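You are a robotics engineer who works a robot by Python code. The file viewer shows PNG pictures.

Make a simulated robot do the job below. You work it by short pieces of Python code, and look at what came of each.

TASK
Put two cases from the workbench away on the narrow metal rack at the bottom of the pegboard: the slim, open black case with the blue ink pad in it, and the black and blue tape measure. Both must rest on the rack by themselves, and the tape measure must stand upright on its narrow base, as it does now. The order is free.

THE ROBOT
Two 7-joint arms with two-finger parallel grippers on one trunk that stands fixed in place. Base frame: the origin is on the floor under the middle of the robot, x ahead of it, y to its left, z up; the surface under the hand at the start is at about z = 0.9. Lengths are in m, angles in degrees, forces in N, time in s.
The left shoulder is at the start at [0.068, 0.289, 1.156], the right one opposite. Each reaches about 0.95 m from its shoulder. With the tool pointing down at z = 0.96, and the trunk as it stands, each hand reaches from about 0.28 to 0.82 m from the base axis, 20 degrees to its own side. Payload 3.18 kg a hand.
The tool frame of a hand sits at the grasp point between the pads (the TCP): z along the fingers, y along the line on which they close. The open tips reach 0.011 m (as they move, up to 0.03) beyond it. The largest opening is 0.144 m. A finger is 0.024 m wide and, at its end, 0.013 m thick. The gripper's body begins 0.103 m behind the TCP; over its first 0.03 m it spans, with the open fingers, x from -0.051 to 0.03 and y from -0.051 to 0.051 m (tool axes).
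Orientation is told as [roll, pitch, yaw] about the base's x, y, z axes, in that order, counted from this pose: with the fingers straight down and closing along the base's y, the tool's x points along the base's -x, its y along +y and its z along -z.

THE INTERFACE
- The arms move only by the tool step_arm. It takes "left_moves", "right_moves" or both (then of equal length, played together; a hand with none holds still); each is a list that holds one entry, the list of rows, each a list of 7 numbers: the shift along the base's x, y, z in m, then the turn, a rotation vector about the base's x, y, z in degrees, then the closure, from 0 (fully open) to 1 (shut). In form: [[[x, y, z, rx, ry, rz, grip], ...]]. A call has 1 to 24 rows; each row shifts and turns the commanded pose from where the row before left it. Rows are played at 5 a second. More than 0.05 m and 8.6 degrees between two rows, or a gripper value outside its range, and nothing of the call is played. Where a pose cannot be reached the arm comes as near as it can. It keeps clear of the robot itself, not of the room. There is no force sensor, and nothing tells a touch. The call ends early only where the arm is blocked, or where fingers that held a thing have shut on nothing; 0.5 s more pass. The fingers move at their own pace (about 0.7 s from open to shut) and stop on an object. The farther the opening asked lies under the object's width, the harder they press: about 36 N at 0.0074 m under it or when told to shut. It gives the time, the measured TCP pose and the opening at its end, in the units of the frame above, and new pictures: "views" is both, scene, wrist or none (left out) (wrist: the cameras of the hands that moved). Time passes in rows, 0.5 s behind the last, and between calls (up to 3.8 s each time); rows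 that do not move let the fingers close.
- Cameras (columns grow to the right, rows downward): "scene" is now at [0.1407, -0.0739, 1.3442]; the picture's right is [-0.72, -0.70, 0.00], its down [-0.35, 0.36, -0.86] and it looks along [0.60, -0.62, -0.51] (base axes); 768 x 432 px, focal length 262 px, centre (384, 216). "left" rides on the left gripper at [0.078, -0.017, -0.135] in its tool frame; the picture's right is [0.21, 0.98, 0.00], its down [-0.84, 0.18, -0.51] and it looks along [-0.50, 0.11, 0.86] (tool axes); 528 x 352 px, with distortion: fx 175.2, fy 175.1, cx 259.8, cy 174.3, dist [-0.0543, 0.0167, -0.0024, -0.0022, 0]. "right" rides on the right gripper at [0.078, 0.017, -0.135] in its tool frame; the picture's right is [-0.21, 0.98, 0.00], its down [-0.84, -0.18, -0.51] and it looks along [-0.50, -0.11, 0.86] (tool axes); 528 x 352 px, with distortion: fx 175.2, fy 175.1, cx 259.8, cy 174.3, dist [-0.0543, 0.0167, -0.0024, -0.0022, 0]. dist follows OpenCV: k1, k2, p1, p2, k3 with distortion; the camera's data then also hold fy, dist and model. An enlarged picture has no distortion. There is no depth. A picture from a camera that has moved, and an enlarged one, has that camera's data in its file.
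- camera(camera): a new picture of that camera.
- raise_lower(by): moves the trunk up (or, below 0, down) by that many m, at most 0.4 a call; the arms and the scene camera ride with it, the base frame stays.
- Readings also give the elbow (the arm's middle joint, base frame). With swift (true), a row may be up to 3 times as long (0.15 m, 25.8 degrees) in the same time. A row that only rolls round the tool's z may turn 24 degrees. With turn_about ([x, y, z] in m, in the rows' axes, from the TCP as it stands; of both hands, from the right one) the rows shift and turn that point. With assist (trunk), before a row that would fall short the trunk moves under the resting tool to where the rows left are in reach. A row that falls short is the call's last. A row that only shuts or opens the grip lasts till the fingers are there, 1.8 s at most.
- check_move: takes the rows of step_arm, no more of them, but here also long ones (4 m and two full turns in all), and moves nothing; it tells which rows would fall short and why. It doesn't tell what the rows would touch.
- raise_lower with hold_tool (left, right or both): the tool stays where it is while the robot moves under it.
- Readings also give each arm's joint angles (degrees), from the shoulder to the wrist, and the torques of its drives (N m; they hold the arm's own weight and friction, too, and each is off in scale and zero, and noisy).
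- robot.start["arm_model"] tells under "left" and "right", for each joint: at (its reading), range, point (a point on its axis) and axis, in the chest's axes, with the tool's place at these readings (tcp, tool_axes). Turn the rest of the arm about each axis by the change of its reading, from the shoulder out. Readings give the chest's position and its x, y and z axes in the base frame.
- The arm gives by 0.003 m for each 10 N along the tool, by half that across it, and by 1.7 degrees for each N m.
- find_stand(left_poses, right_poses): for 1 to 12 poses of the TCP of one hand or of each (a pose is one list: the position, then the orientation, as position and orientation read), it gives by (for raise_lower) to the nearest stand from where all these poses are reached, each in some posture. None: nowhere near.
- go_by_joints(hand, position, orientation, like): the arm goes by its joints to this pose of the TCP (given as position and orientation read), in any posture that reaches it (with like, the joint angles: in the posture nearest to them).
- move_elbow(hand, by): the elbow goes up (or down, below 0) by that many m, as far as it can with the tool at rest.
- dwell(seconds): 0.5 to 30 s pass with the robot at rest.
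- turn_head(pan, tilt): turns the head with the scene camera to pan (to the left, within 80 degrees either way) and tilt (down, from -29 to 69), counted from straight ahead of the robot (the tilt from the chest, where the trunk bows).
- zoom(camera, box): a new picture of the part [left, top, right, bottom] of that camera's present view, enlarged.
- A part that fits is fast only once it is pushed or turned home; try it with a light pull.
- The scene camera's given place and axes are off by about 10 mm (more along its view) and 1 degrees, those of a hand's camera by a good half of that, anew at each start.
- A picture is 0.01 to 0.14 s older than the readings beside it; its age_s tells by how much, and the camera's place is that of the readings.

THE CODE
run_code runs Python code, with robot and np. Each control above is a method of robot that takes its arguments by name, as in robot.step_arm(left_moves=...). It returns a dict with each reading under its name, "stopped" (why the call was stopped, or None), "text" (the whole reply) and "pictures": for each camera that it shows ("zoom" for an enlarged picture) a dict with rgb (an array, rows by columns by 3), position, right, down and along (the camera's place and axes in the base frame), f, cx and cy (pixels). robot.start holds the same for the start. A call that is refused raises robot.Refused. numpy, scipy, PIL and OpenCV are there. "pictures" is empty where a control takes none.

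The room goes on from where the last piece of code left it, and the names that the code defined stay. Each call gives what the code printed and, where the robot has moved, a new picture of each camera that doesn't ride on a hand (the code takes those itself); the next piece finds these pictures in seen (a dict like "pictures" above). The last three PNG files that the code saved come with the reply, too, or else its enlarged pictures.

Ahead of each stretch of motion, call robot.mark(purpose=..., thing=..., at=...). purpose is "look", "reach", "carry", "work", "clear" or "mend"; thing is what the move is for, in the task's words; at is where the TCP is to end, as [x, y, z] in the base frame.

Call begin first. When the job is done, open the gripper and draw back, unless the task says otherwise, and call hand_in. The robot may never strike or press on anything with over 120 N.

Request:
begin()

```text
The code runs in /workdir/runs/start0.
t: 0.0
left_position: [0.3401, -0.0467, 1.3886]
left_orientation: [0.0, 0.1, 0.2]
left_finger_gap: 0.1441
left_joint angles: [159.4, -4.6, -97.0, 55.9, -89.1, 150.0, -171.0]
left_joint torques: [12.62, 9.67, 2.73, -6.62, -0.04, -0.01, -0.04]
left_elbow: [0.2281, 0.2287, 1.4764]
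right_position: [0.3347, -0.3649, 1.3888]
right_orientation: [0.1, -0.2, -0.1]
right_finger_gap: 0.1434
right_joint angles: [10.7, 146.7, 30.6, 85.5, -93.4, 154.6, 139.3]
right_joint torques: [6.08, 9.12, 4.13, -6.41, 0.14, 0.04, -0.02]
right_elbow: [0.0643, -0.4757, 1.469]
trunk travel left (down, up): [-0.238, 0.132]
chest position: [0.0482, -0.0001, 1.1577]
chest axes: [[0.9962, 0.0004, -0.0871], [-0.0004, 1.0, 0.0], [0.0871, 0.0, 0.9962]]
head pan, tilt: [-45.7, 30.5]
at 0 s; pictures: scene
```

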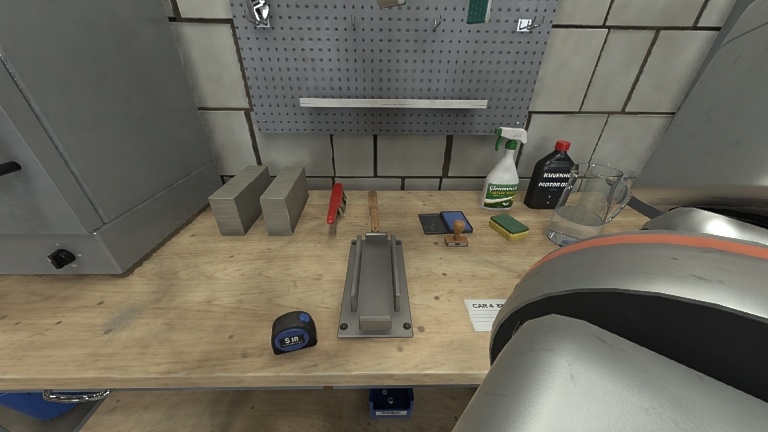

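```python
from PIL import Image
import json
print(robot.start.keys())
print(robot.start['text'])
print(json.dumps(robot.start['arm_model'], default=lambda o: np.asarray(o).tolist()))
S0=robot.start['pictures']['scene']
print({k:v for k,v in S0.items() if k!='rgb'})
def save(p,name,scale=1):
    im=Image.fromarray(np.asarray(p['rgb']).astype(np.uint8))
    if scale!=1: im=im.resize((int(im.width*scale),int(im.height*scale)),Image.LANCZOS)
    im.save(name)
z1=robot.zoom(camera='scene',box=[400,190,500,260])['pictures']['zoom']
z2=robot.zoom(camera='scene',box=[245,295,345,365])['pictures']['zoom']
z3=robot.zoom(camera='scene',box=[280,50,510,160])['pictures']['zoom']
save(z1,'z1.png');save(z2,'z2.png');save(z3,'z3.png')
print({k:v for k,v in z1.items() if k!='rgb'}, z1['rgb'].shape)
```

```text
dict_keys(['stopped', 'text', 't', 'left_position', 'left_orientation', 'left_finger_gap', 'left_joint angles', 'left_joint torques', 'left_elbow', 'right_position', 'right_orientation', 'right_finger_gap', 'right_joint angles', 'right_joint torques', 'right_elbow', 'trunk travel left (down, up)', 'chest position', 'chest axes', 'head pan, tilt', 'pictures', 'arm_model'])
t: 0.0
left_position: [0.3401, -0.0467, 1.3886]
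left_orientation: [0.0, 0.1, 0.2]
left_finger_gap: 0.1441
left_joint angles: [159.4, -4.6, -97.0, 55.9, -89.1, 150.0, -171.0]
left_joint torques: [12.62, 9.67, 2.73, -6.62, -0.04, -0.01, -0.04]
left_elbow: [0.2281, 0.2287, 1.4764]
right_position: [0.3347, -0.3649, 1.3888]
right_orientation: [0.1, -0.2, -0.1]
right_finger_gap: 0.1434
right_joint angles: [10.7, 146.7, 30.6, 85.5, -93.4, 154.6, 139.3]
right_joint torques: [6.08, 9.12, 4.13, -6.41, 0.14, 0.04, -0.02]
right_elbow: [0.0643, -0.4757, 1.469]
trunk travel left (down, up): [-0.238, 0.132]
chest position: [0.0482, -0.0001, 1.1577]
chest axes: [[0.9962, 0.0004, -0.0871], [-0.0004, 1.0, 0.0], [0.0871, 0.0, 0.9962]]
head pan, tilt: [-45.7, 30.5]
{"left": {"at": [159.36, -4.56, -97.0, 55.94, -89.07, 149.95, -171.04], "range": [[-66.0, 170.0], [-23.0, 147.0], [-147.0, 147.0], [2.0, 144.0], [-164.0, 164.0], [-164.0, 164.0], [-172.0, 172.0]], "point": [[0.02, 0.2156, 0.0], [0.02, 0.2886, 0.0], [0.0584, 0.2799, 0.1019], [0.1506, 0.2287, 0.3359], [0.1871, 0.1511, 0.4079], [0.2484, -0.0464, 0.5051], [0.2531, -0.0465, 0.4504]], "axis": [[0.0, -1.0, 0.0], [-0.9358, 0.0, 0.3525], [-0.3514, 0.0794, -0.9328], [0.9322, 0.1215, -0.3409], [-0.2683, 0.8642, -0.4257], [0.0892, 0.8567, 0.508], [-0.087, 0.0021, 0.9962]], "slides": [false, false, false, false, false, false, false], "tcp": [0.2702, -0.0469, 0.2551], "tool_axes": [[-0.9962, -0.0021, -0.087], [-0.0019, 1.0, -0.0023], [0.087, -0.0021, -0.9962]]}, "right": {"at": [10.75, 146.67, 30.6, 85.46, -93.39, 154.61, 139.28], "range": [[-66.0, 170.0], [-23.0, 147.0], [-147.0, 147.0], [2.0, 144.0], [-164.0, 164.0], [-164.0, 164.0], [-172.0, 172.0]], "point": [[0.02, -0.2156, 0.0], [0.02, -0.2886, 0.0], [0.003, -0.3486, 0.0896], [-0.0119, -0.4753, 0.3124], [0.065, -0.4526, 0.3906], [0.2429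, -0.3656, 0.5046], [0.2478, -0.3656, 0.4498]], "axis": [[0.0, -1.0, 0.0], [-0.9825, 0.0, -0.1865], [-0.1558, -0.5495, 0.8209], [-0.5883, 0.7192, 0.3697], [0.7787, 0.3805, 0.4989], [0.6082, 0.656, -0.447], [0.0888, 0.0015, -0.9961]], "slides": [false, false, false, false, false, false, false], "tcp": [0.2652, -0.3653, 0.2545], "tool_axes": [[-0.9961, 0.0019, -0.0888], [0.0018, 1.0, 0.0016], [0.0888, 0.0015, -0.9961]]}}
{'position': array([ 0.1407, -0.0739,  1.3442]), 'right': array([-0.716 , -0.6981,  0.    ]), 'down': array([-0.3548,  0.3639, -0.8612]), 'along': array([ 0.6012, -0.6167, -0.5082]), 'f': 262.4, 'cx': 384.0, 'cy': 216.0, 'age_s': 0.036}
{'position': array([ 0.1407, -0.0739,  1.3442]), 'right': array([-0.716 , -0.6981,  0.    ]), 'down': array([-0.3548,  0.3639, -0.8612]), 'along': array([ 0.6012, -0.6167, -0.5082]), 'f': 1619.3, 'cx': -23.3, 'cy': 160.5, 'age_s': 0.036} (432, 768, 3)
at 0 s; pictures: z1.png, z2.png, z3.png
```

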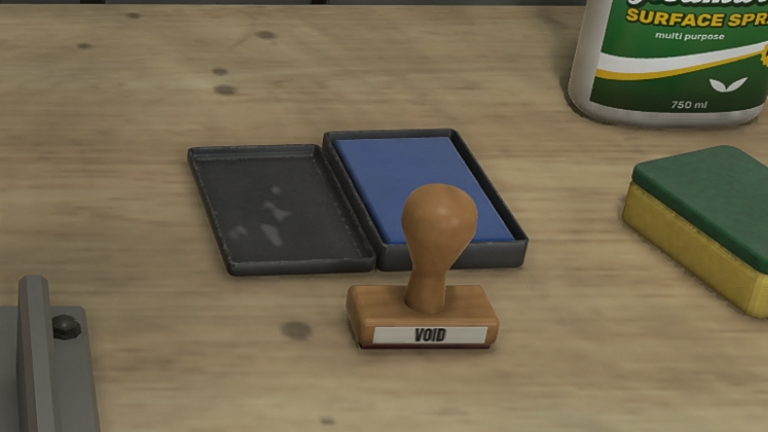

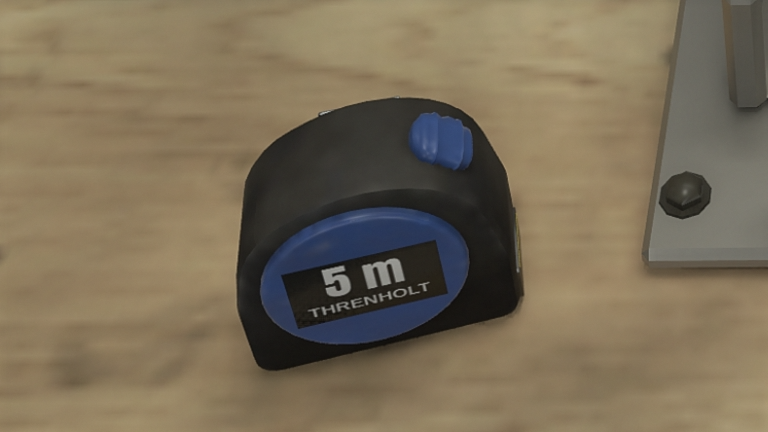

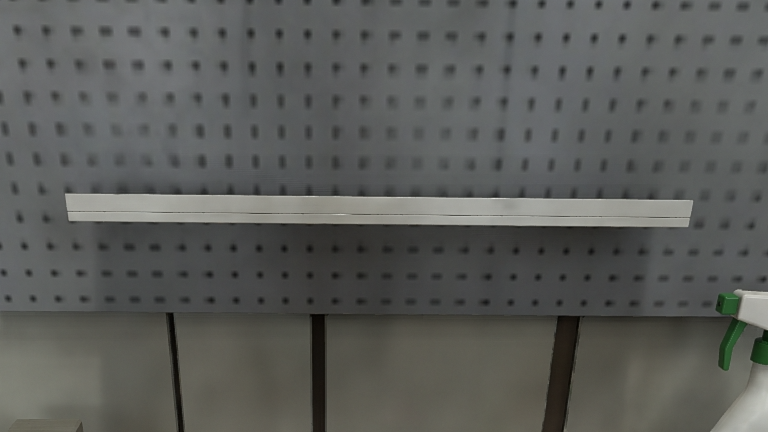

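```python
L0=robot.camera(camera='left')['pictures']['left']
R0=robot.camera(camera='right')['pictures']['right']
print({k:v for k,v in L0.items() if k!='rgb'})
print({k:v for k,v in R0.items() if k!='rgb'})
save(L0,'L0.png',2);save(R0,'R0.png',2);save(S0,'S0.png',2)
```

```text
{'position': array([ 0.2636, -0.0629,  1.5227]), 'right': array([-0.2105,  0.9776, -0.0037]), 'down': array([0.8423, 0.1833, 0.5068]), 'along': array([ 0.4962,  0.1036, -0.862 ]), 'f': 175.2, 'cx': 259.8, 'cy': 174.3, 'fy': 175.1, 'dist': array([-0.0543,  0.0167, -0.0024, -0.0022,  0.    ]), 'model': 'radial', 'age_s': 0.028}
{'position': array([ 0.2558, -0.3463,  1.5237]), 'right': array([0.2105, 0.9776, 0.0029]), 'down': array([ 0.8411, -0.1825,  0.5091]), 'along': array([ 0.4981, -0.1047, -0.8607]), 'f': 175.2, 'cx': 259.8, 'cy': 174.3, 'fy': 175.1, 'dist': array([-0.0543,  0.0167, -0.0024, -0.0022,  0.    ]), 'model': 'radial', 'age_s': 0.023}
at 0 s; pictures: L0.png, R0.png, S0.png
```

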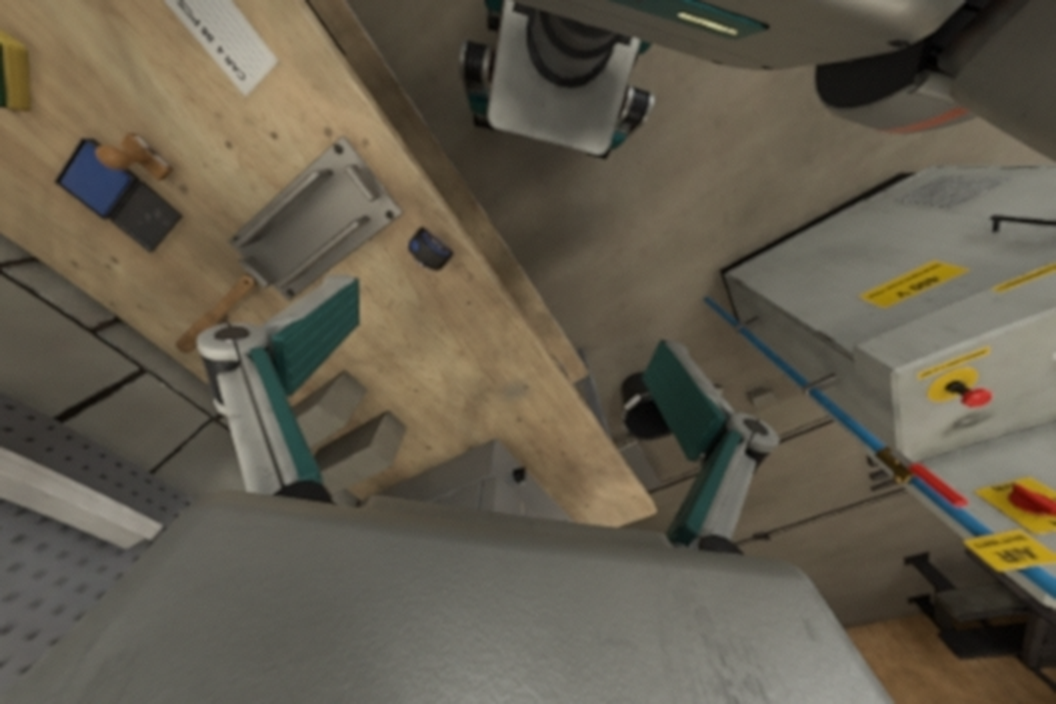

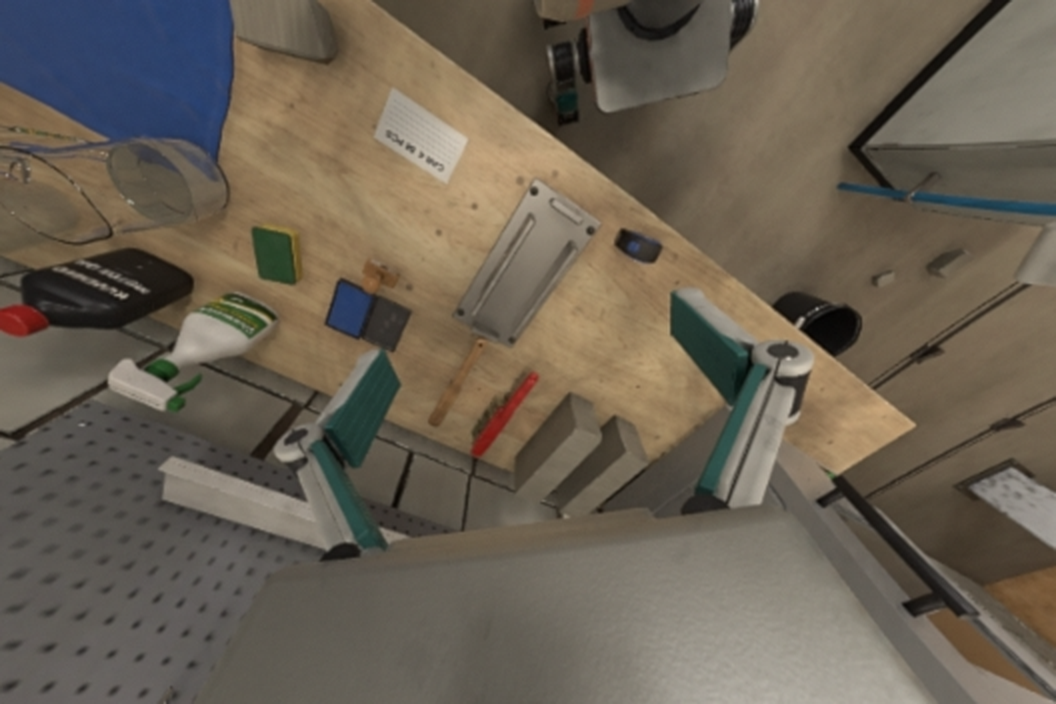

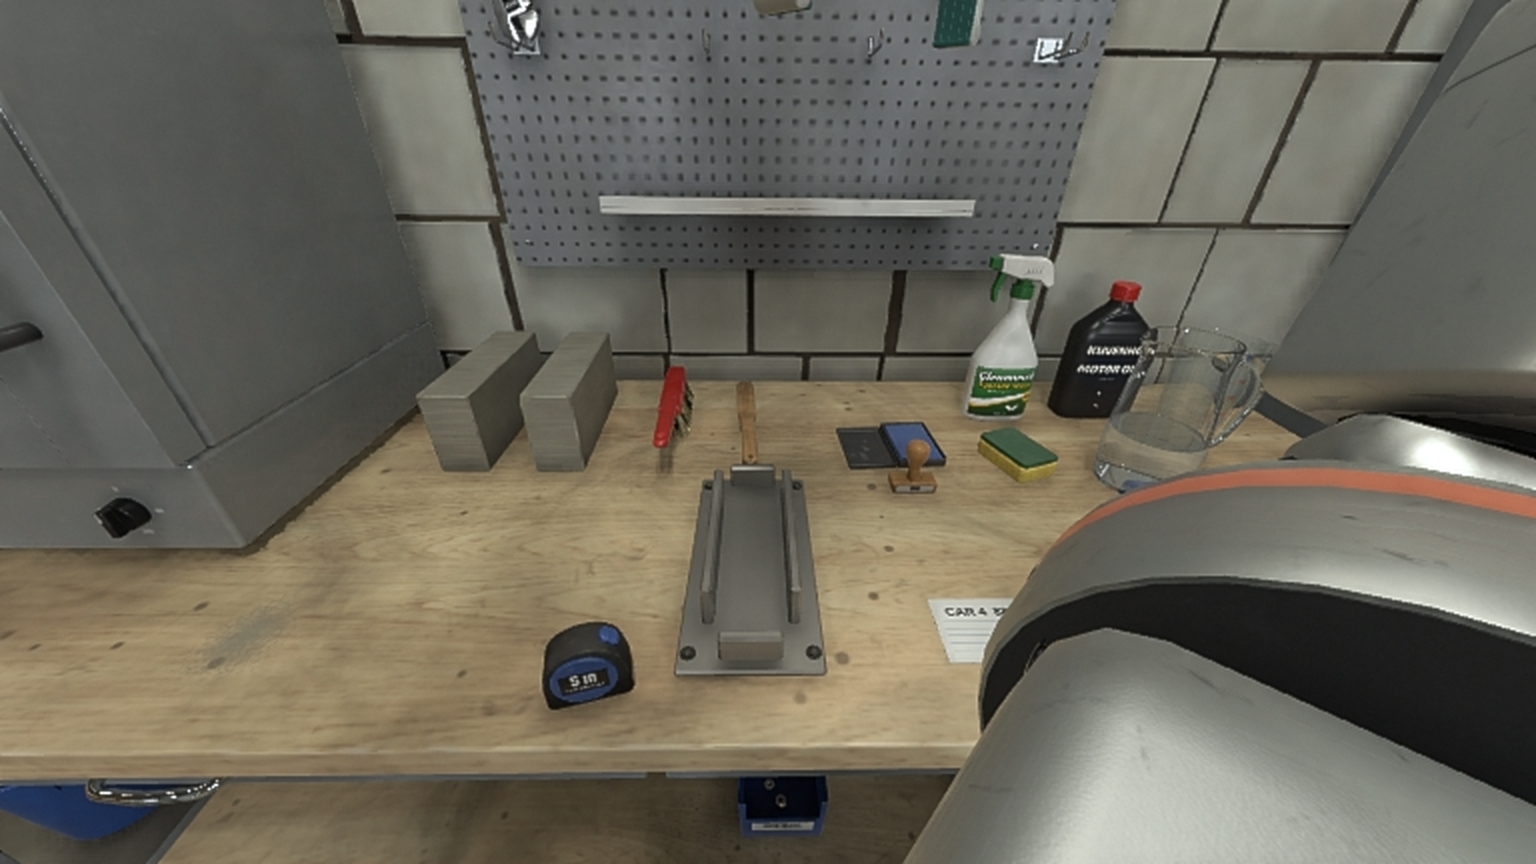

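```python
import cv2
def Z(cam,box,name=None):
    p=robot.zoom(camera=cam,box=box)['pictures']['zoom']
    if name: save(p,name)
    return p
def ray(p,uv):
    u,v=uv
    fy=p.get('fy',p['f'])
    if p.get('dist') is not None and np.any(p['dist']):
        K=np.array([[p['f'],0,p['cx']],[0,fy,p['cy']],[0,0,1.]])
        x,y=cv2.undistortPoints(np.array([[[u,v]]],float),K,np.asarray(p['dist'],float))[0,0]
    else:
        x,y=(u-p['cx'])/p['f'],(v-p['cy'])/fy
    d=x*p['right']+y*p['down']+p['along']
    return np.asarray(p['position'],float),d/np.linalg.norm(d)
def onz(p,uv,z):
    o,d=ray(p,uv);return o+d*(z-o[2])/d[2]
def tri(*obs):
    A=np.zeros((3,3));b=np.zeros(3);rs=[ray(p,uv) for p,uv in obs]
    for o,d in rs:
        M=np.eye(3)-np.outer(d,d);A+=M;b+=M@o
    X=np.linalg.solve(A,b)
    return X,[round(float(np.linalg.norm(np.cross(X-o,d))),4) for o,d in rs]
def proj(p,X):
    d=np.asarray(X,float)-p['position'];z=d@p['along'];x=d@p['right']/z;y=d@p['down']/z
    if p.get('dist') is not None and np.any(p['dist']):
        k1,k2,p1,p2,k3=p['dist'];r2=x*x+y*y;s=1+k1*r2+k2*r2*r2+k3*r2**3
        x,y=x*s+2*p1*x*y+p2*(r2+2*x*x),y*s+p1*(r2+2*y*y)+2*p2*x*y
    return np.array([p['cx']+p['f']*x,p['cy']+p.get('fy',p['f'])*y])
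np.set_printoptions(precision=4,suppress=True)
Rpad=Z('right',[145,120,225,185],'a.png');print({k:v for k,v in Rpad.items() if k!='rgb'},Rpad['rgb'].shape)
Rrack=Z('right',[70,210,220,300],'b.png')
Lrack=Z('left',[0,210,110,290],'c.png')
```

```text
{'position': array([ 0.2558, -0.3463,  1.5237]), 'right': array([0.2105, 0.9776, 0.0029]), 'down': array([ 0.8411, -0.1825,  0.5091]), 'along': array([ 0.4981, -0.1047, -0.8607]), 'f': 935.8, 'cx': 669.3, 'cy': 295.0, 'age_s': 0.023} (354, 528, 3)
at 0 s; pictures: a.png, b.png, c.png
```

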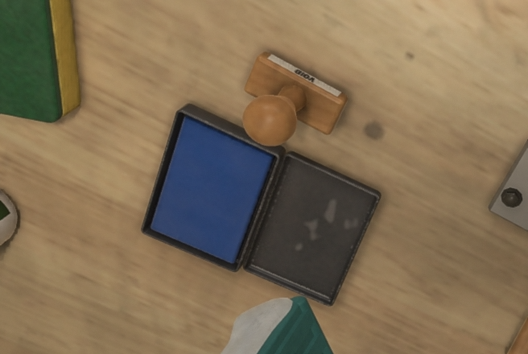

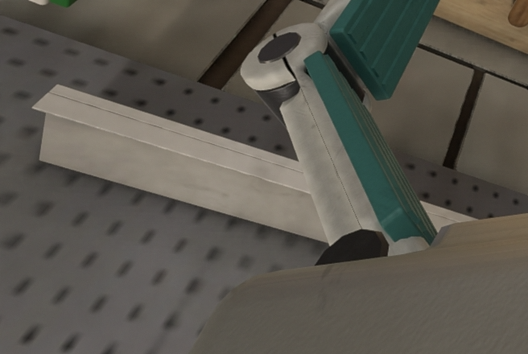

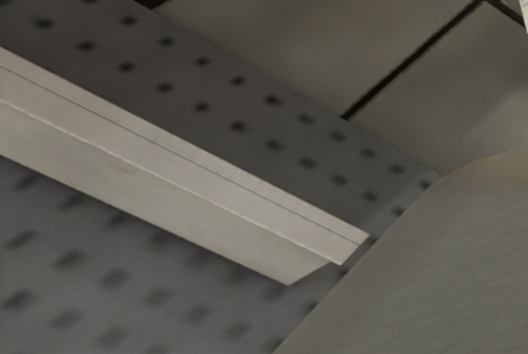

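```python
def grid(p,name,scale=2,step=50):
    im=cv2.resize(np.asarray(p['rgb']).astype(np.uint8),None,fx=scale,fy=scale,interpolation=cv2.INTER_CUBIC)
    h,w=p['rgb'].shape[:2]
    for x in range(0,w,step):
        cv2.line(im,(x*scale,0),(x*scale,10),(255,255,0),1);cv2.putText(im,str(x),(x*scale+2,22),0,0.4,(255,255,0),1)
    for y in range(0,h,step):
        cv2.line(im,(0,y*scale),(10,y*scale),(255,255,0),1);cv2.putText(im,str(y),(12,y*scale+5),0,0.4,(255,255,0),1)
    Image.fromarray(im).save(name)
RrE=Z('right',[72,220,122,260]);save(RrE,'a.png',2)
SrR=Z('scene',[462,88,512,118]);save(SrR,'b.png',1)
SrL=Z('scene',[285,88,335,118]);save(SrL,'c.png',1)
for p in (RrE,SrR,SrL): print(p['f'],p['cx'],p['cy'],p['rgb'].shape)
```

```text
1450.0 1658.0 -392.2 (354, 528, 3)
3778.3 -1099.2 1843.2 (432, 768, 3)
3778.3 1449.6 1843.2 (432, 768, 3)
at 0 s; pictures: a.png, b.png, c.png
```

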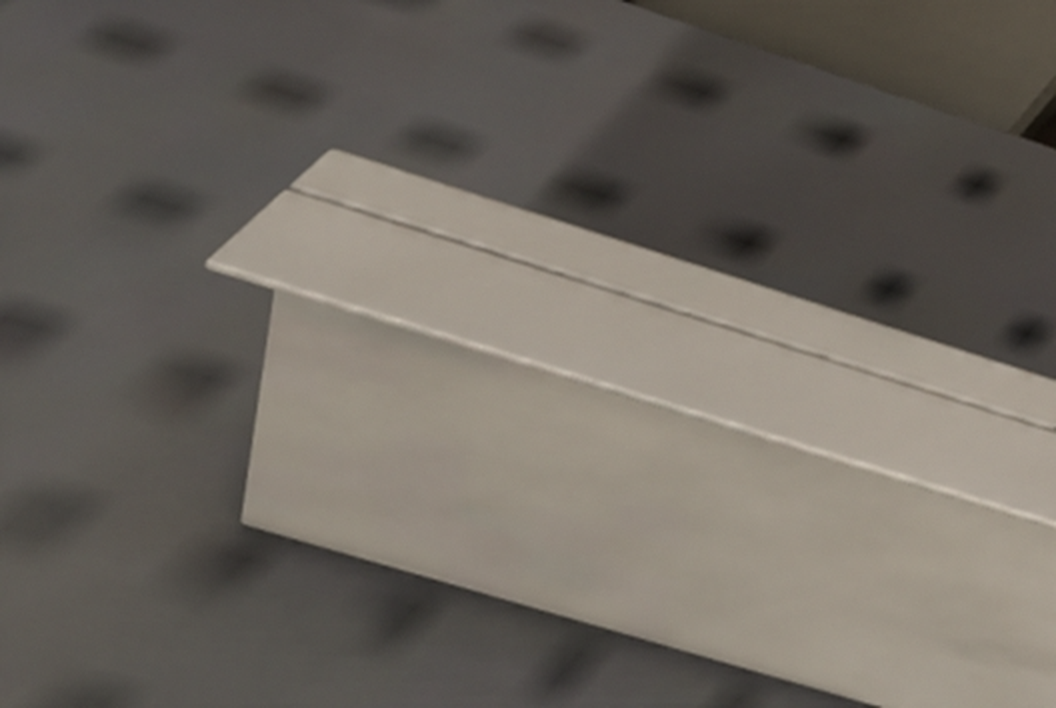

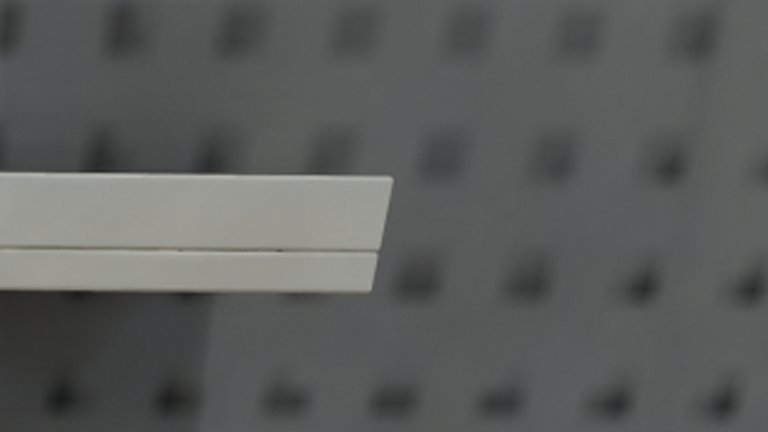

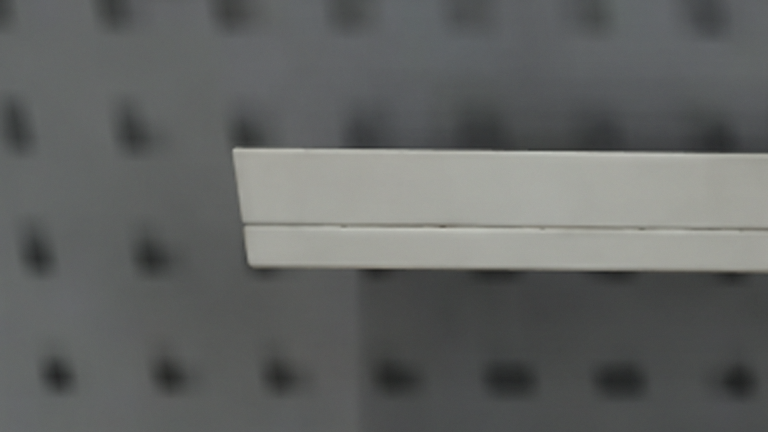

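```python
print('rack R lip top',tri((RrE,(206/2,265/2)),(SrR,(393,177))))
print('rack R seam',tri((RrE,(289/2,189/2)),(SrR,(379,251))))
print('rack R bottom',tri((RrE,(332/2,149/2)),(SrR,(372,292))))
print('rack L lip top',tri((Lrack,(340,265)),(SrL,(233,148))))
print('rack L seam',tri((Lrack,(359,245)),(SrL,(243,224))))
print('rack L bottom',tri((Lrack,(370,234)),(SrL,(249,266))))
print('pad far right top',tri((Rpad,(141,231)),(z1,(456,128))))
print('pad near right top',tri((Rpad,(178,109)),(z1,(528,238))))
print('pad near right bot',tri((Rpad,(188,103)),(z1,(523,265))))
print('lid far left top',tri((Rpad,(333,305)),(z1,(188,148))))
print('lid near left top',tri((Rpad,(381,196)),(z1,(229,265))))
print('knot',tri((Rpad,(374,130)),(z1,(296,330))))
Lpad=Z('left',[20,55,100,135],'a.png')
Ltape=Z('left',[185,105,245,145],'b.png')
Rtape=Z('right',[285,100,345,140],'c.png')
```

```text
rack R lip top (array([ 0.4856, -0.8354,  1.2513]), [0.0014, 0.0014])
rack R seam (array([ 0.4858, -0.8358,  1.2381]), [0.0012, 0.0012])
rack R bottom (array([ 0.486 , -0.8365,  1.2306]), [0.0012, 0.0012])
rack L lip top (array([ 0.8188, -0.4567,  1.2617]), [0.0027, 0.0027])
rack L seam (array([ 0.8186, -0.4564,  1.249 ]), [0.0028, 0.0028])
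rack L bottom (array([ 0.8184, -0.4561,  1.2419]), [0.0027, 0.0027])
pad far right top (array([ 0.4695, -0.7685,  0.9342]), [0.0025, 0.0025])
pad near right top (array([ 0.3934, -0.7022,  0.9325]), [0.0026, 0.0026])
pad near right bot (array([ 0.3942, -0.7035,  0.9165]), [0.0021, 0.0021])
lid far left top (array([ 0.5588, -0.6625,  0.9295]), [0.0039, 0.0039])
lid near left top (array([ 0.4846, -0.5978,  0.9244]), [0.0037, 0.0037])
knot (array([ 0.4402, -0.5883,  0.9155]), [0.0036, 0.0036])
at 0 s; pictures: a.png, b.png, c.png
```

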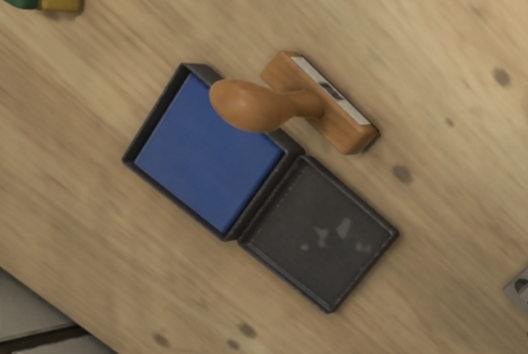

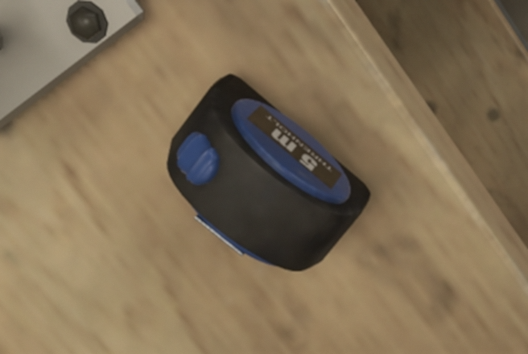

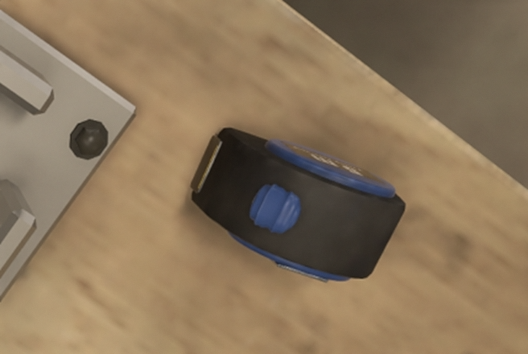

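```python
a=onz(RrE,(242/2,523/2),1.2381);b=onz(RrE,(289/2,189/2),1.2381);print(a,b,np.linalg.norm(a-b))
a=onz(Lrack,(289,285),1.249);b=onz(Lrack,(359,245),1.249);print(a,b,np.linalg.norm(a-b))
def tiles(cam,x0,y0,x1,y1,w,h):
    out=[]
    for y in range(y0,y1,int(h*0.85)):
        for x in range(x0,x1,int(w*0.85)):
            W,H=(768,432) if cam=='scene' else (528,352)
            xx=min(x,W-w);yy=min(y,H-h)
            out.append(Z(cam,[xx,yy,xx+w,yy+h]))
    return out
TS=tiles('scene',60,170,600,390,192,108)
TR=tiles('right',90,20,390,230,120,80)
TL=tiles('left',0,0,280,230,120,80)
U=np.array([-0.716,-0.698,0]);V=np.array([0.698,-0.716,0])
def ortho(T,z,u0=-0.35,u1=0.5,v0=0.3,v1=1.0,res=0.0007):
    us=np.arange(u0,u1,res);vs=np.arange(v1,v0,-res)
    P=us[None,:,None]*U+vs[:,None,None]*V+np.array([0,0,z])
    out=np.zeros(P.shape,np.float32);ws=np.zeros(P.shape[:2],np.float32)
    for p in T:
        d=P-p['position'];zz=d@p['along']
        x=(p['cx']+p['f']*(d@p['right'])/zz).astype(np.float32);y=(p['cy']+p['f']*(d@p['down'])/zz).astype(np.float32)
        h,w=p['rgb'].shape[:2]
        wt=np.clip(np.minimum(np.minimum(x,w-1-x),np.minimum(y,h-1-y)),0,30)*(zz>0)
        out+=cv2.remap(np.asarray(p['rgb']).astype(np.float32),x-0.5,y-0.5,cv2.INTER_LINEAR)*wt[...,None];ws+=wt
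    return (out/np.maximum(ws,1e-6)[...,None]).astype(np.uint8),P
oS,P0=ortho(TS,0.912);oR,_=ortho(TR,0.912);oL,_=ortho(TL,0.912)
Image.fromarray(oS).save('a.png');Image.fromarray(oR).save('b.png');Image.fromarray(oL).save('c.png')
```

```text
[ 0.5504 -0.8971  1.2381] [ 0.4869 -0.8353  1.2381] 0.08854167433317103
[ 0.8802 -0.5215  1.249 ] [ 0.8196 -0.4603  1.249 ] 0.08606262256995668
at 0 s; pictures: a.png, b.png, c.png
```

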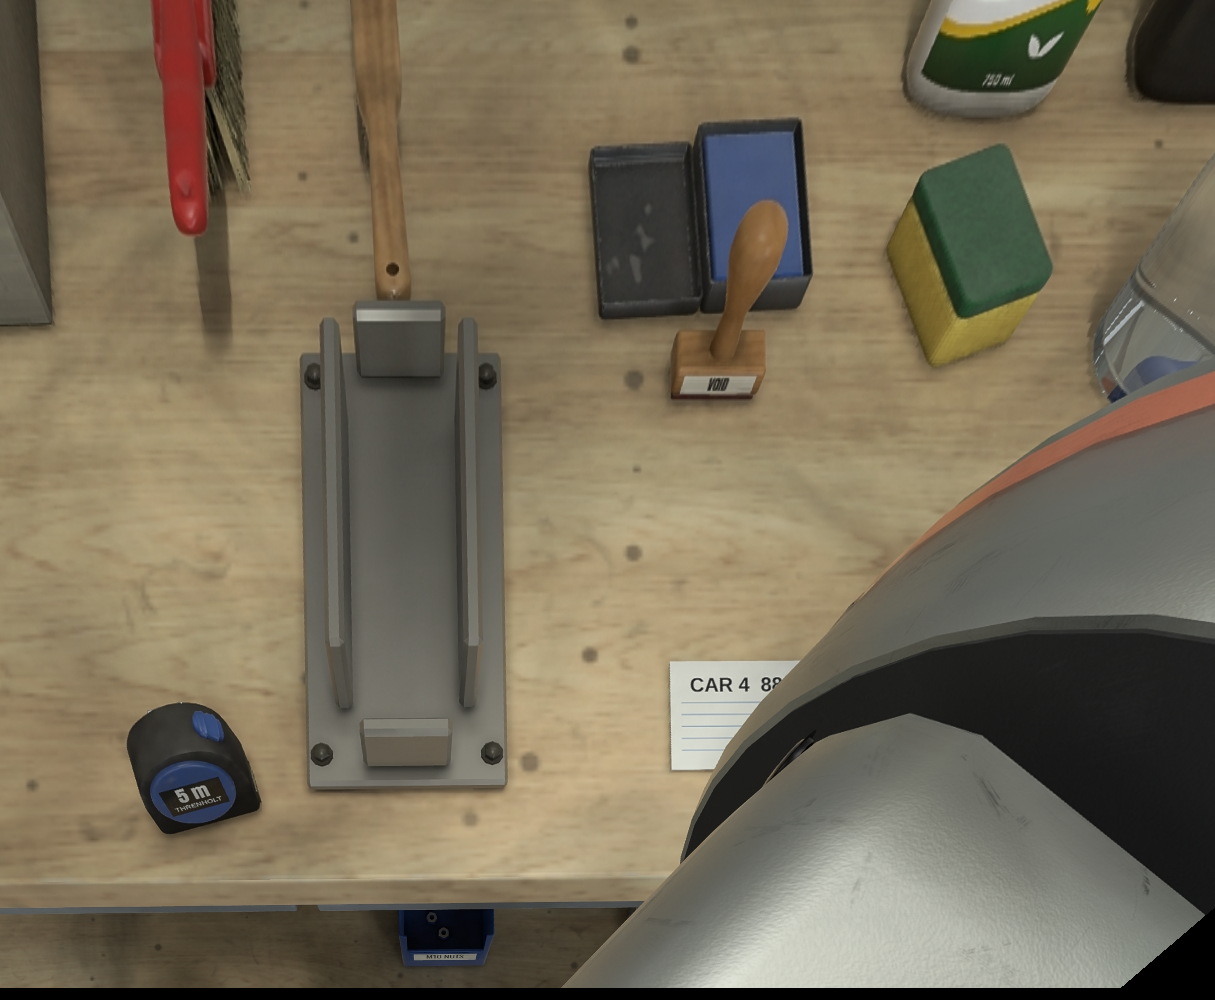

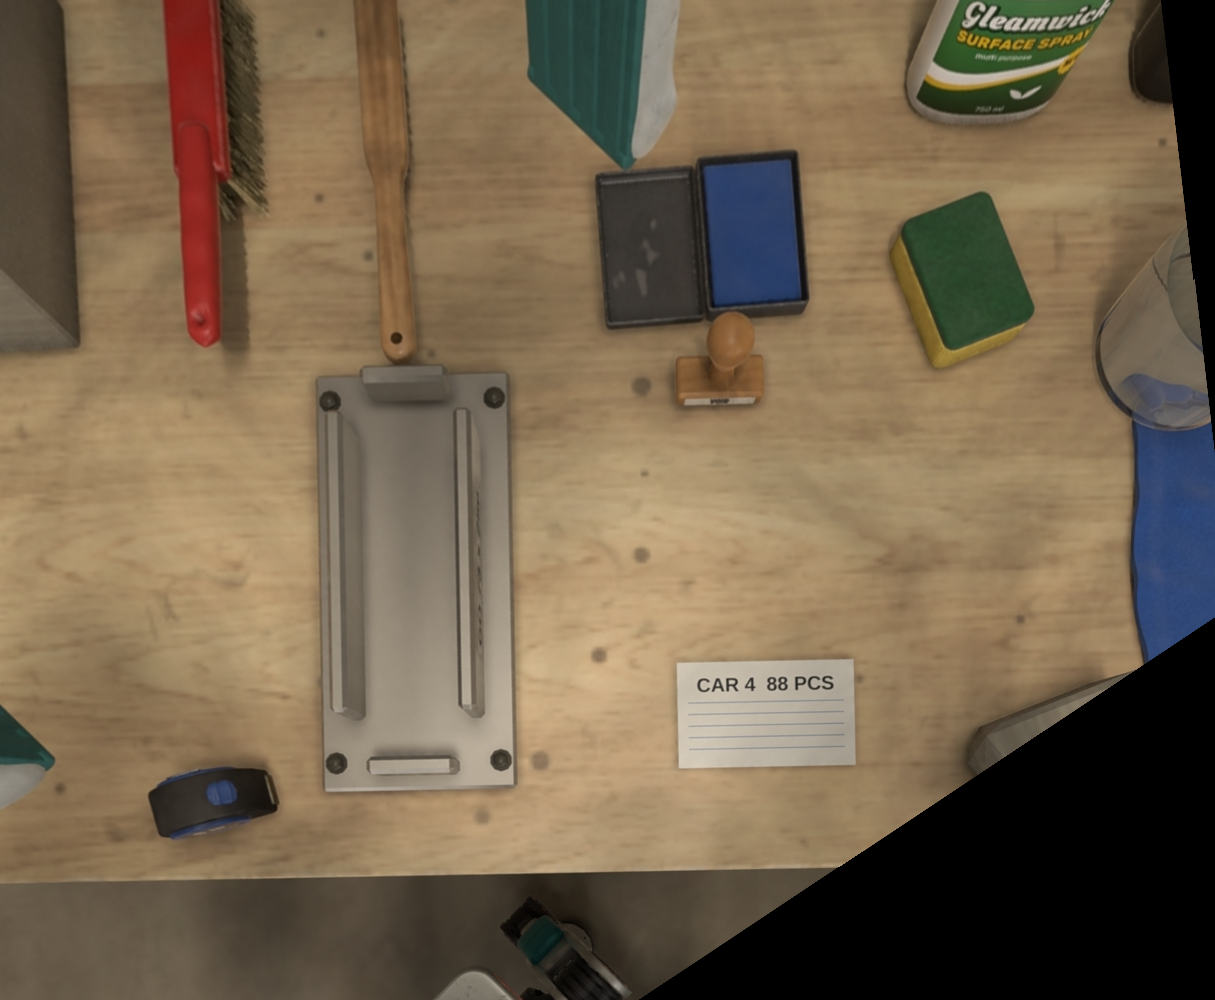

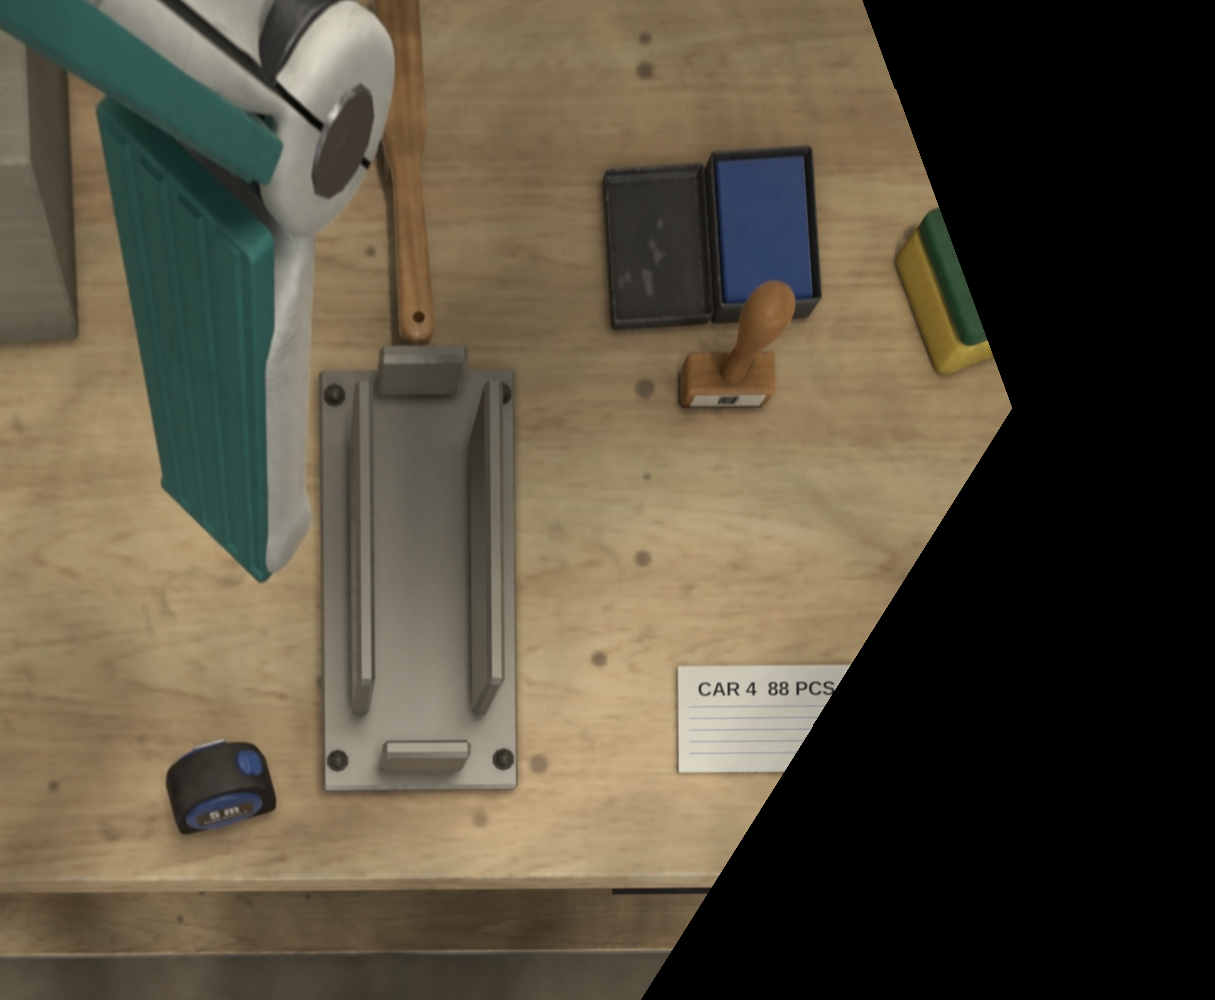

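```python
from scipy.optimize import least_squares
from scipy.spatial.transform import Rotation as Rot
def camR(p):
    M=np.stack([p['right'],p['down'],p['along']],1);u,_,vt=np.linalg.svd(M);return u@vt
OBS=[] # name, cam, pos, R, xy, sigma
def addobs(name,cam,p,uv=None,X=None,sig=0.001):
    R=camR(p)
    d=(ray(p,uv)[1] if X is None else X-p['position'])@R
    OBS.append((name,cam,np.array(p['position'],float),R,d[:2]/d[2],sig))
kS=[(634,379),(637,469),(633,552),(589,655),(529,762),(470,819),(32,785),(631,22),(631,54),(302,176),(353,238),(1158,144),(670,661),(671,770)]
kR=[(641,386),(644,473),(641,555),(599,655),(540,761),(482,816),(60,788),None,None,(319,198),(368,256),(1163,142),(677,663),(679,768)]
kL=[(645,388),(647,476),(642,558),(599,659),(539,764),(480,819),(54,786),(645,38),(645,70),None,(370,251),None,(678,666),(679,772)]
def blob(im,c,r=14):
    g=cv2.GaussianBlur(im[...,0].astype(float),(0,0),1.0);x,y=c
    for _ in range(2):
        x,y=int(round(x)),int(round(y));w=g[y-r:y+r+1,x-r:x+r+1];t=(np.median(w)+w[r-2:r+3,r-2:r+3].min())/2
        m=(w<t).astype(np.uint8);n,l=cv2.connectedComponents(m);m=l==l[r,r];yy,xx=np.nonzero(m);x,y=x-r+xx.mean(),y-r+yy.mean()
    return x,y
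for cam,o,ks,p in (('scene',oS,kS,S0),('right',oR,kR,R0),('left',oL,kL,L0)):
    for i,c in enumerate(ks):
        if c is None: continue
        x,y=blob(o,c) if i<12 else c
        if np.hypot(x-c[0],y-c[1])>2.5: print('off',cam,i,c,x,y);x,y=c
        addobs('b%d'%i,cam,p,X=(-0.35+x*0.0007)*U+(1.0-y*0.0007)*V+np.array([0,0,0.912]),sig=0.0008)
for n,a,b in (('rR_top',(103,132.5),(393,177)),('rR_seam',(144.5,94.5),(379,251)),('rR_bot',(166,74.5),(372,292))):
    addobs(n,'right',RrE,a);addobs(n,'scene',SrR,b)
for n,a,b in (('rL_top',(340,265),(233,148)),('rL_seam',(359,245),(243,224)),('rL_bot',(370,234),(249,266))):
    addobs(n,'left',Lrack,a);addobs(n,'scene',SrL,b)
addobs('rR_back','right',RrE,(121,261.5));addobs('rL_back','left',Lrack,(289,285))
CAMS=['scene','left','right']
def BA(verbose=True):
    global CORR,SOL,LM
    bn=sorted({o[0] for o in OBS if o[0][0]=='b'});fn=sorted({o[0] for o in OBS if o[0][0]=='f'})
    x0=[0]*18+[0.91, 0.652,-0.646,1.243,np.radians(-42),0.5,0.087,0.013,0.007]
    for n in bn:
        o=[o for o in OBS if o[0]==n][0];d=o[3]@np.r_[o[4],1];x0+=list((o[2]+d*(0.91-o[2][2])/d[2])[:2])
    for n in fn:
        A=np.zeros((3,3));b=np.zeros(3)
        for o in OBS:
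            if o[0]==n:
                d=o[3]@np.r_[o[4],1];d/=np.linalg.norm(d);M=np.eye(3)-np.outer(d,d);A+=M;b+=M@o[2]
        x0+=list(np.linalg.solve(A,b))
    def lm(x):
        zb,cx,cy,cz,an,ln,dp,lip,th=x[18:27];v=np.array([np.cos(an),np.sin(an),0]);u=np.array([v[1],-v[0],0]);L={}
        for s,k in (('R',1),('L',-1)):
            c=np.array([cx,cy,cz])+k*ln/2*u
            L['r%s_seam'%s]=c;L['r%s_top'%s]=c+[0,0,lip];L['r%s_bot'%s]=c-[0,0,th];L['r%s_back'%s]=c+dp*v
        for i,n in enumerate(bn):L[n]=np.r_[x[27+2*i:29+2*i],zb]
        k=27+2*len(bn)
        for i,n in enumerate(fn):L[n]=x[k+3*i:k+3*i+3]
        return L
    def res(x):
        L=lm(x);r=[];C={c:(x[6*i:6*i+3],Rot.from_rotvec(x[6*i+3:6*i+6]).as_matrix()) for i,c in enumerate(CAMS)}
        for n,c,pos,R,xy,s in OBS:
            d=(L[n]-pos-R@C[c][0])@(R@C[c][1]);r+=list((d[:2]/d[2]-xy)/s)
        sg=np.r_[.006,.006,.01,[np.radians(.6)]*3,.0035,.0035,.005,[np.radians(.35)]*3,.0035,.0035,.005,[np.radians(.35)]*3]
        return np.r_[r,x[:18]/sg]
    s=least_squares(res,np.array(x0,float),loss='soft_l1',f_scale=2.);x=s.x
    sd=np.sqrt(np.diag(np.linalg.inv(s.jac.T@s.jac)))
    CORR={c:(x[6*i:6*i+3],Rot.from_rotvec(x[6*i+3:6*i+6]).as_matrix()) for i,c in enumerate(CAMS)};SOL=x;LM=lm(x)
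    if verbose:
        for i,c in enumerate(CAMS):print(c,x[6*i:6*i+3],np.degrees(x[6*i+3:6*i+6]))
        print('zb,cx,cy,cz,an,len,depth,lip,th',x[18:27],np.degrees(x[22]));print('sd',sd[18:27])
        r=res(x)[:2*len(OBS)].reshape(-1,2);print('rms',np.sqrt((r**2).mean()),[(o[0],o[1],np.round(q,1)) for o,q in zip(OBS,r) if np.abs(q).max()>2.5])
def fix(p,cam):
    R=camR(p);q=dict(p);q['position']=p['position']+R@CORR[cam][0];R2=R@CORR[cam][1]
    q['right'],q['down'],q['along']=R2.T;return q
BA()
```

```text
scene [-0.0006  0.0016  0.0113] [-0.0463  0.4404 -0.514 ]
left [-0.0004  0.0012  0.0013] [-0.0406  0.0834 -0.4181]
right [ 0.0001 -0.0013 -0.0044] [-0.5865  0.0893  0.3423]
zb,cx,cy,cz,an,len,depth,lip,th [ 0.9144  0.6767 -0.6675  1.2324 -0.7813  0.5216  0.0928  0.0135  0.0076] -44.764286796255696
sd [0.0093 0.008  0.0085 0.0051 0.0057 0.0082 0.0019 0.0004 0.0003]
rms 0.3878287389701747 []
at 0 s; pictures: none, as the robot has not moved
```

```python
def setUV():
    global U,V
    an=SOL[22];V=np.array([np.cos(an),np.sin(an),0]);U=np.array([V[1],-V[0],0])
setUV()
def uvz(X):return np.array([X@U,X@V,X[2]])
def T3(name,*obs):
    X,e=tri(*[(fix(p,c),uv) for p,c,uv in obs]);print(name,X,'uvz',uvz(X),e);return X
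print('rack',uvz(LM['rR_seam']),uvz(LM['rL_back']))
T3('base far right top',(Rpad,'right',(141,231)),(z1,'scene',(456,128)),(Lpad,'left',(122,161)))
T3('base near right top',(Rpad,'right',(178,109)),(z1,'scene',(528,238)),(Lpad,'left',(181,63)))
T3('base far left top',(Rpad,'right',(237,271)),(z1,'scene',(324,131)),(Lpad,'left',(225,241)))
T3('lid far left top',(Rpad,'right',(333,305)),(z1,'scene',(188,148)),(Lpad,'left',(331,314)))
T3('lid near left top',(Rpad,'right',(381,196)),(z1,'scene',(229,265)),(Lpad,'left',(397,233)))
T3('lid far right top',(Rpad,'right',(244,268)),(z1,'scene',(319,144)),(Lpad,'left',(238,243)))
T3('knob centre',(Rpad,'right',(270,120)),(z1,'scene',(440,218)),(Lpad,'left',(238,104)))
T3('tape button',(Rtape,'right',(275,207)),(z2,'scene',(441,138)),(Ltape,'left',(198,159)))
T3('tape bottom right',(Rtape,'right',(222,128)),(z2,'scene',(518,311)),(Ltape,'left',(231,73)))
Z('scene',[415,205,475,240],'a.png');hk=Z('scene',[330,0,480,80],'b.png');Z('right',[160,135,210,175],'c.png');
```

```text
rack [0.2583 0.9505 1.2324] [-0.2634  1.0433  1.2324]
base far right top [ 0.4717 -0.7737  0.931 ] uvz [0.2172 0.8798 0.931 ] [0.0004, 0.0004, 0.0006]
base near right top [ 0.3946 -0.7043  0.932 ] uvz [0.2222 0.7761 0.932 ] [0.0008, 0.0004, 0.0004]
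base far left top [ 0.5163 -0.721   0.9322] uvz [0.1483 0.8743 0.9322] [0.0005, 0.0006, 0.0006]
lid far left top [ 0.5631 -0.669   0.9239] uvz [0.0785 0.8709 0.9239] [0.0005, 0.0007, 0.001]
lid near left top [ 0.4858 -0.6007  0.9223] uvz [0.0844 0.7679 0.9223] [0.0006, 0.0007, 0.0012]
lid far right top [ 0.5186 -0.7204  0.9241] uvz [0.1463 0.8755 0.9241] [0.0002, 0.0004, 0.0005]
knob centre [ 0.4022 -0.627   0.976 ] uvz [0.1619 0.7271 0.976 ] [0.0007, 0.0015, 0.0022]
tape button [ 0.4354 -0.1963  0.9748] uvz [-0.1672  0.4474  0.9748] [0.0007, 0.0007, 0.0004]
tape bottom right [ 0.4182 -0.2     0.9154] uvz [-0.1525  0.4377  0.9154] [0.0003, 0.0002, 0.0003]
at 0 s; pictures: a.png, b.png, c.png
```

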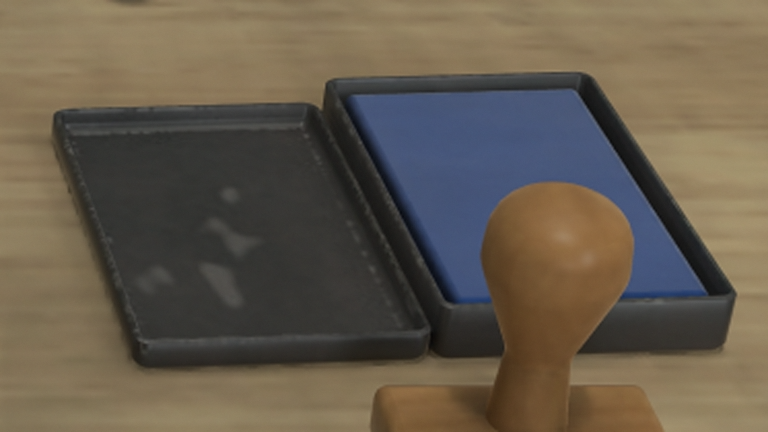

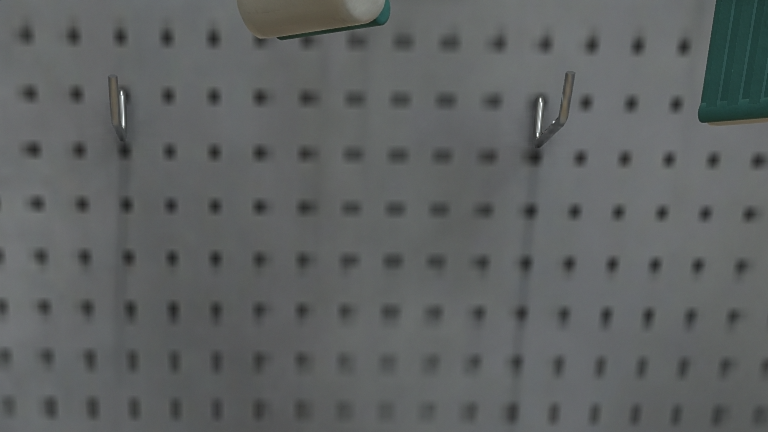

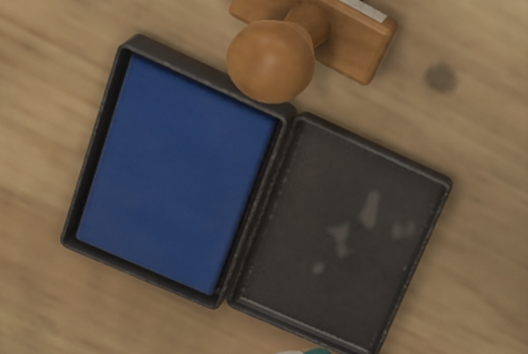

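```python
def onplane(p,uv,X0,n):
    o,d=ray(p,uv);return o+d*((X0-o)@n)/(d@n)
for n,uv in (('hookL root',(122,138)),('hookR root',(538,143))):print(n,uvz(onplane(fix(hk,'scene'),uv,LM['rL_back'],V)))
h=onplane(fix(hk,'scene'),(538,143),LM['rL_back'],V)
for uv in ((563,123),(570,72)):print(uvz(onplane(fix(hk,'scene'),uv,h,U)))
zb=SOL[18]
A=onz(fix(z2,'scene'),(268,371),zb);B=onz(fix(z2,'scene'),(510,314),zb);print(uvz(A),uvz(B))
e=(B-A)/np.linalg.norm(B-A);n=np.cross([0,0,1],e);print('tape normal yaw',np.degrees(np.arctan2(n[1],n[0])))
def rect(p,X0,e1,e2,r1,r2,res=0.0002):
    a=np.arange(r1[0],r1[1],res);b=np.arange(r2[1],r2[0],-res)
    P=X0+a[None,:,None]*e1+b[:,None,None]*np.asarray(e2,float);d=P-p['position'];zz=d@p['along']
    x=(p['cx']+p['f']*(d@p['right'])/zz).astype(np.float32);y=(p['cy']+p['f']*(d@p['down'])/zz).astype(np.float32)
    im=cv2.remap(np.asarray(p['rgb']).astype(np.uint8),x,y,cv2.INTER_CUBIC)
    im=(255*(im/255.)**0.6).astype(np.uint8)
    for k in range(int(np.ceil(r1[0]*100)),int(r1[1]*100)+1):
        X=int((k/100-r1[0])/res);cv2.putText(im,str(k),(X,12),0,0.4,(255,0,0),1)
        for j in range(int(np.ceil(r2[0]*100)),int(r2[1]*100)+1):
            Y=int((r2[1]-j/100)/res);cv2.circle(im,(X,Y),1,(255,0,0),-1);cv2.putText(im,str(j),(0,Y),0,0.4,(255,0,0),1)
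    return im
i1=rect(fix(z2,'scene'),A,e,[0,0,1],(-.02,.1),(-.01,.1));i2=rect(fix(Rtape,'right'),A+[0,0,.03],e,n,(-.02,.1),(-.03,.08));i3=rect(fix(Ltape,'left'),A+[0,0,.03],e,n,(-.02,.1),(-.03,.08))
Image.fromarray(np.hstack([i1[:549],i2[:549],i3[:549]])).save('a.png')
F1=Z('right',[150,165,220,235],'b.png');F2=Z('right',[320,135,390,205],'c.png')
```

```text
hookL root [-0.1139  1.0433  1.416 ]
hookR root [0.1093 1.0433 1.4168]
[0.1093 0.9783 1.4192]
[0.1093 0.9731 1.4387]
[-0.2163  0.4216  0.9144] [-0.1547  0.4373  0.9144]
tape normal yaw -30.442104241206838
at 0 s; pictures: a.png, b.png, c.png
```

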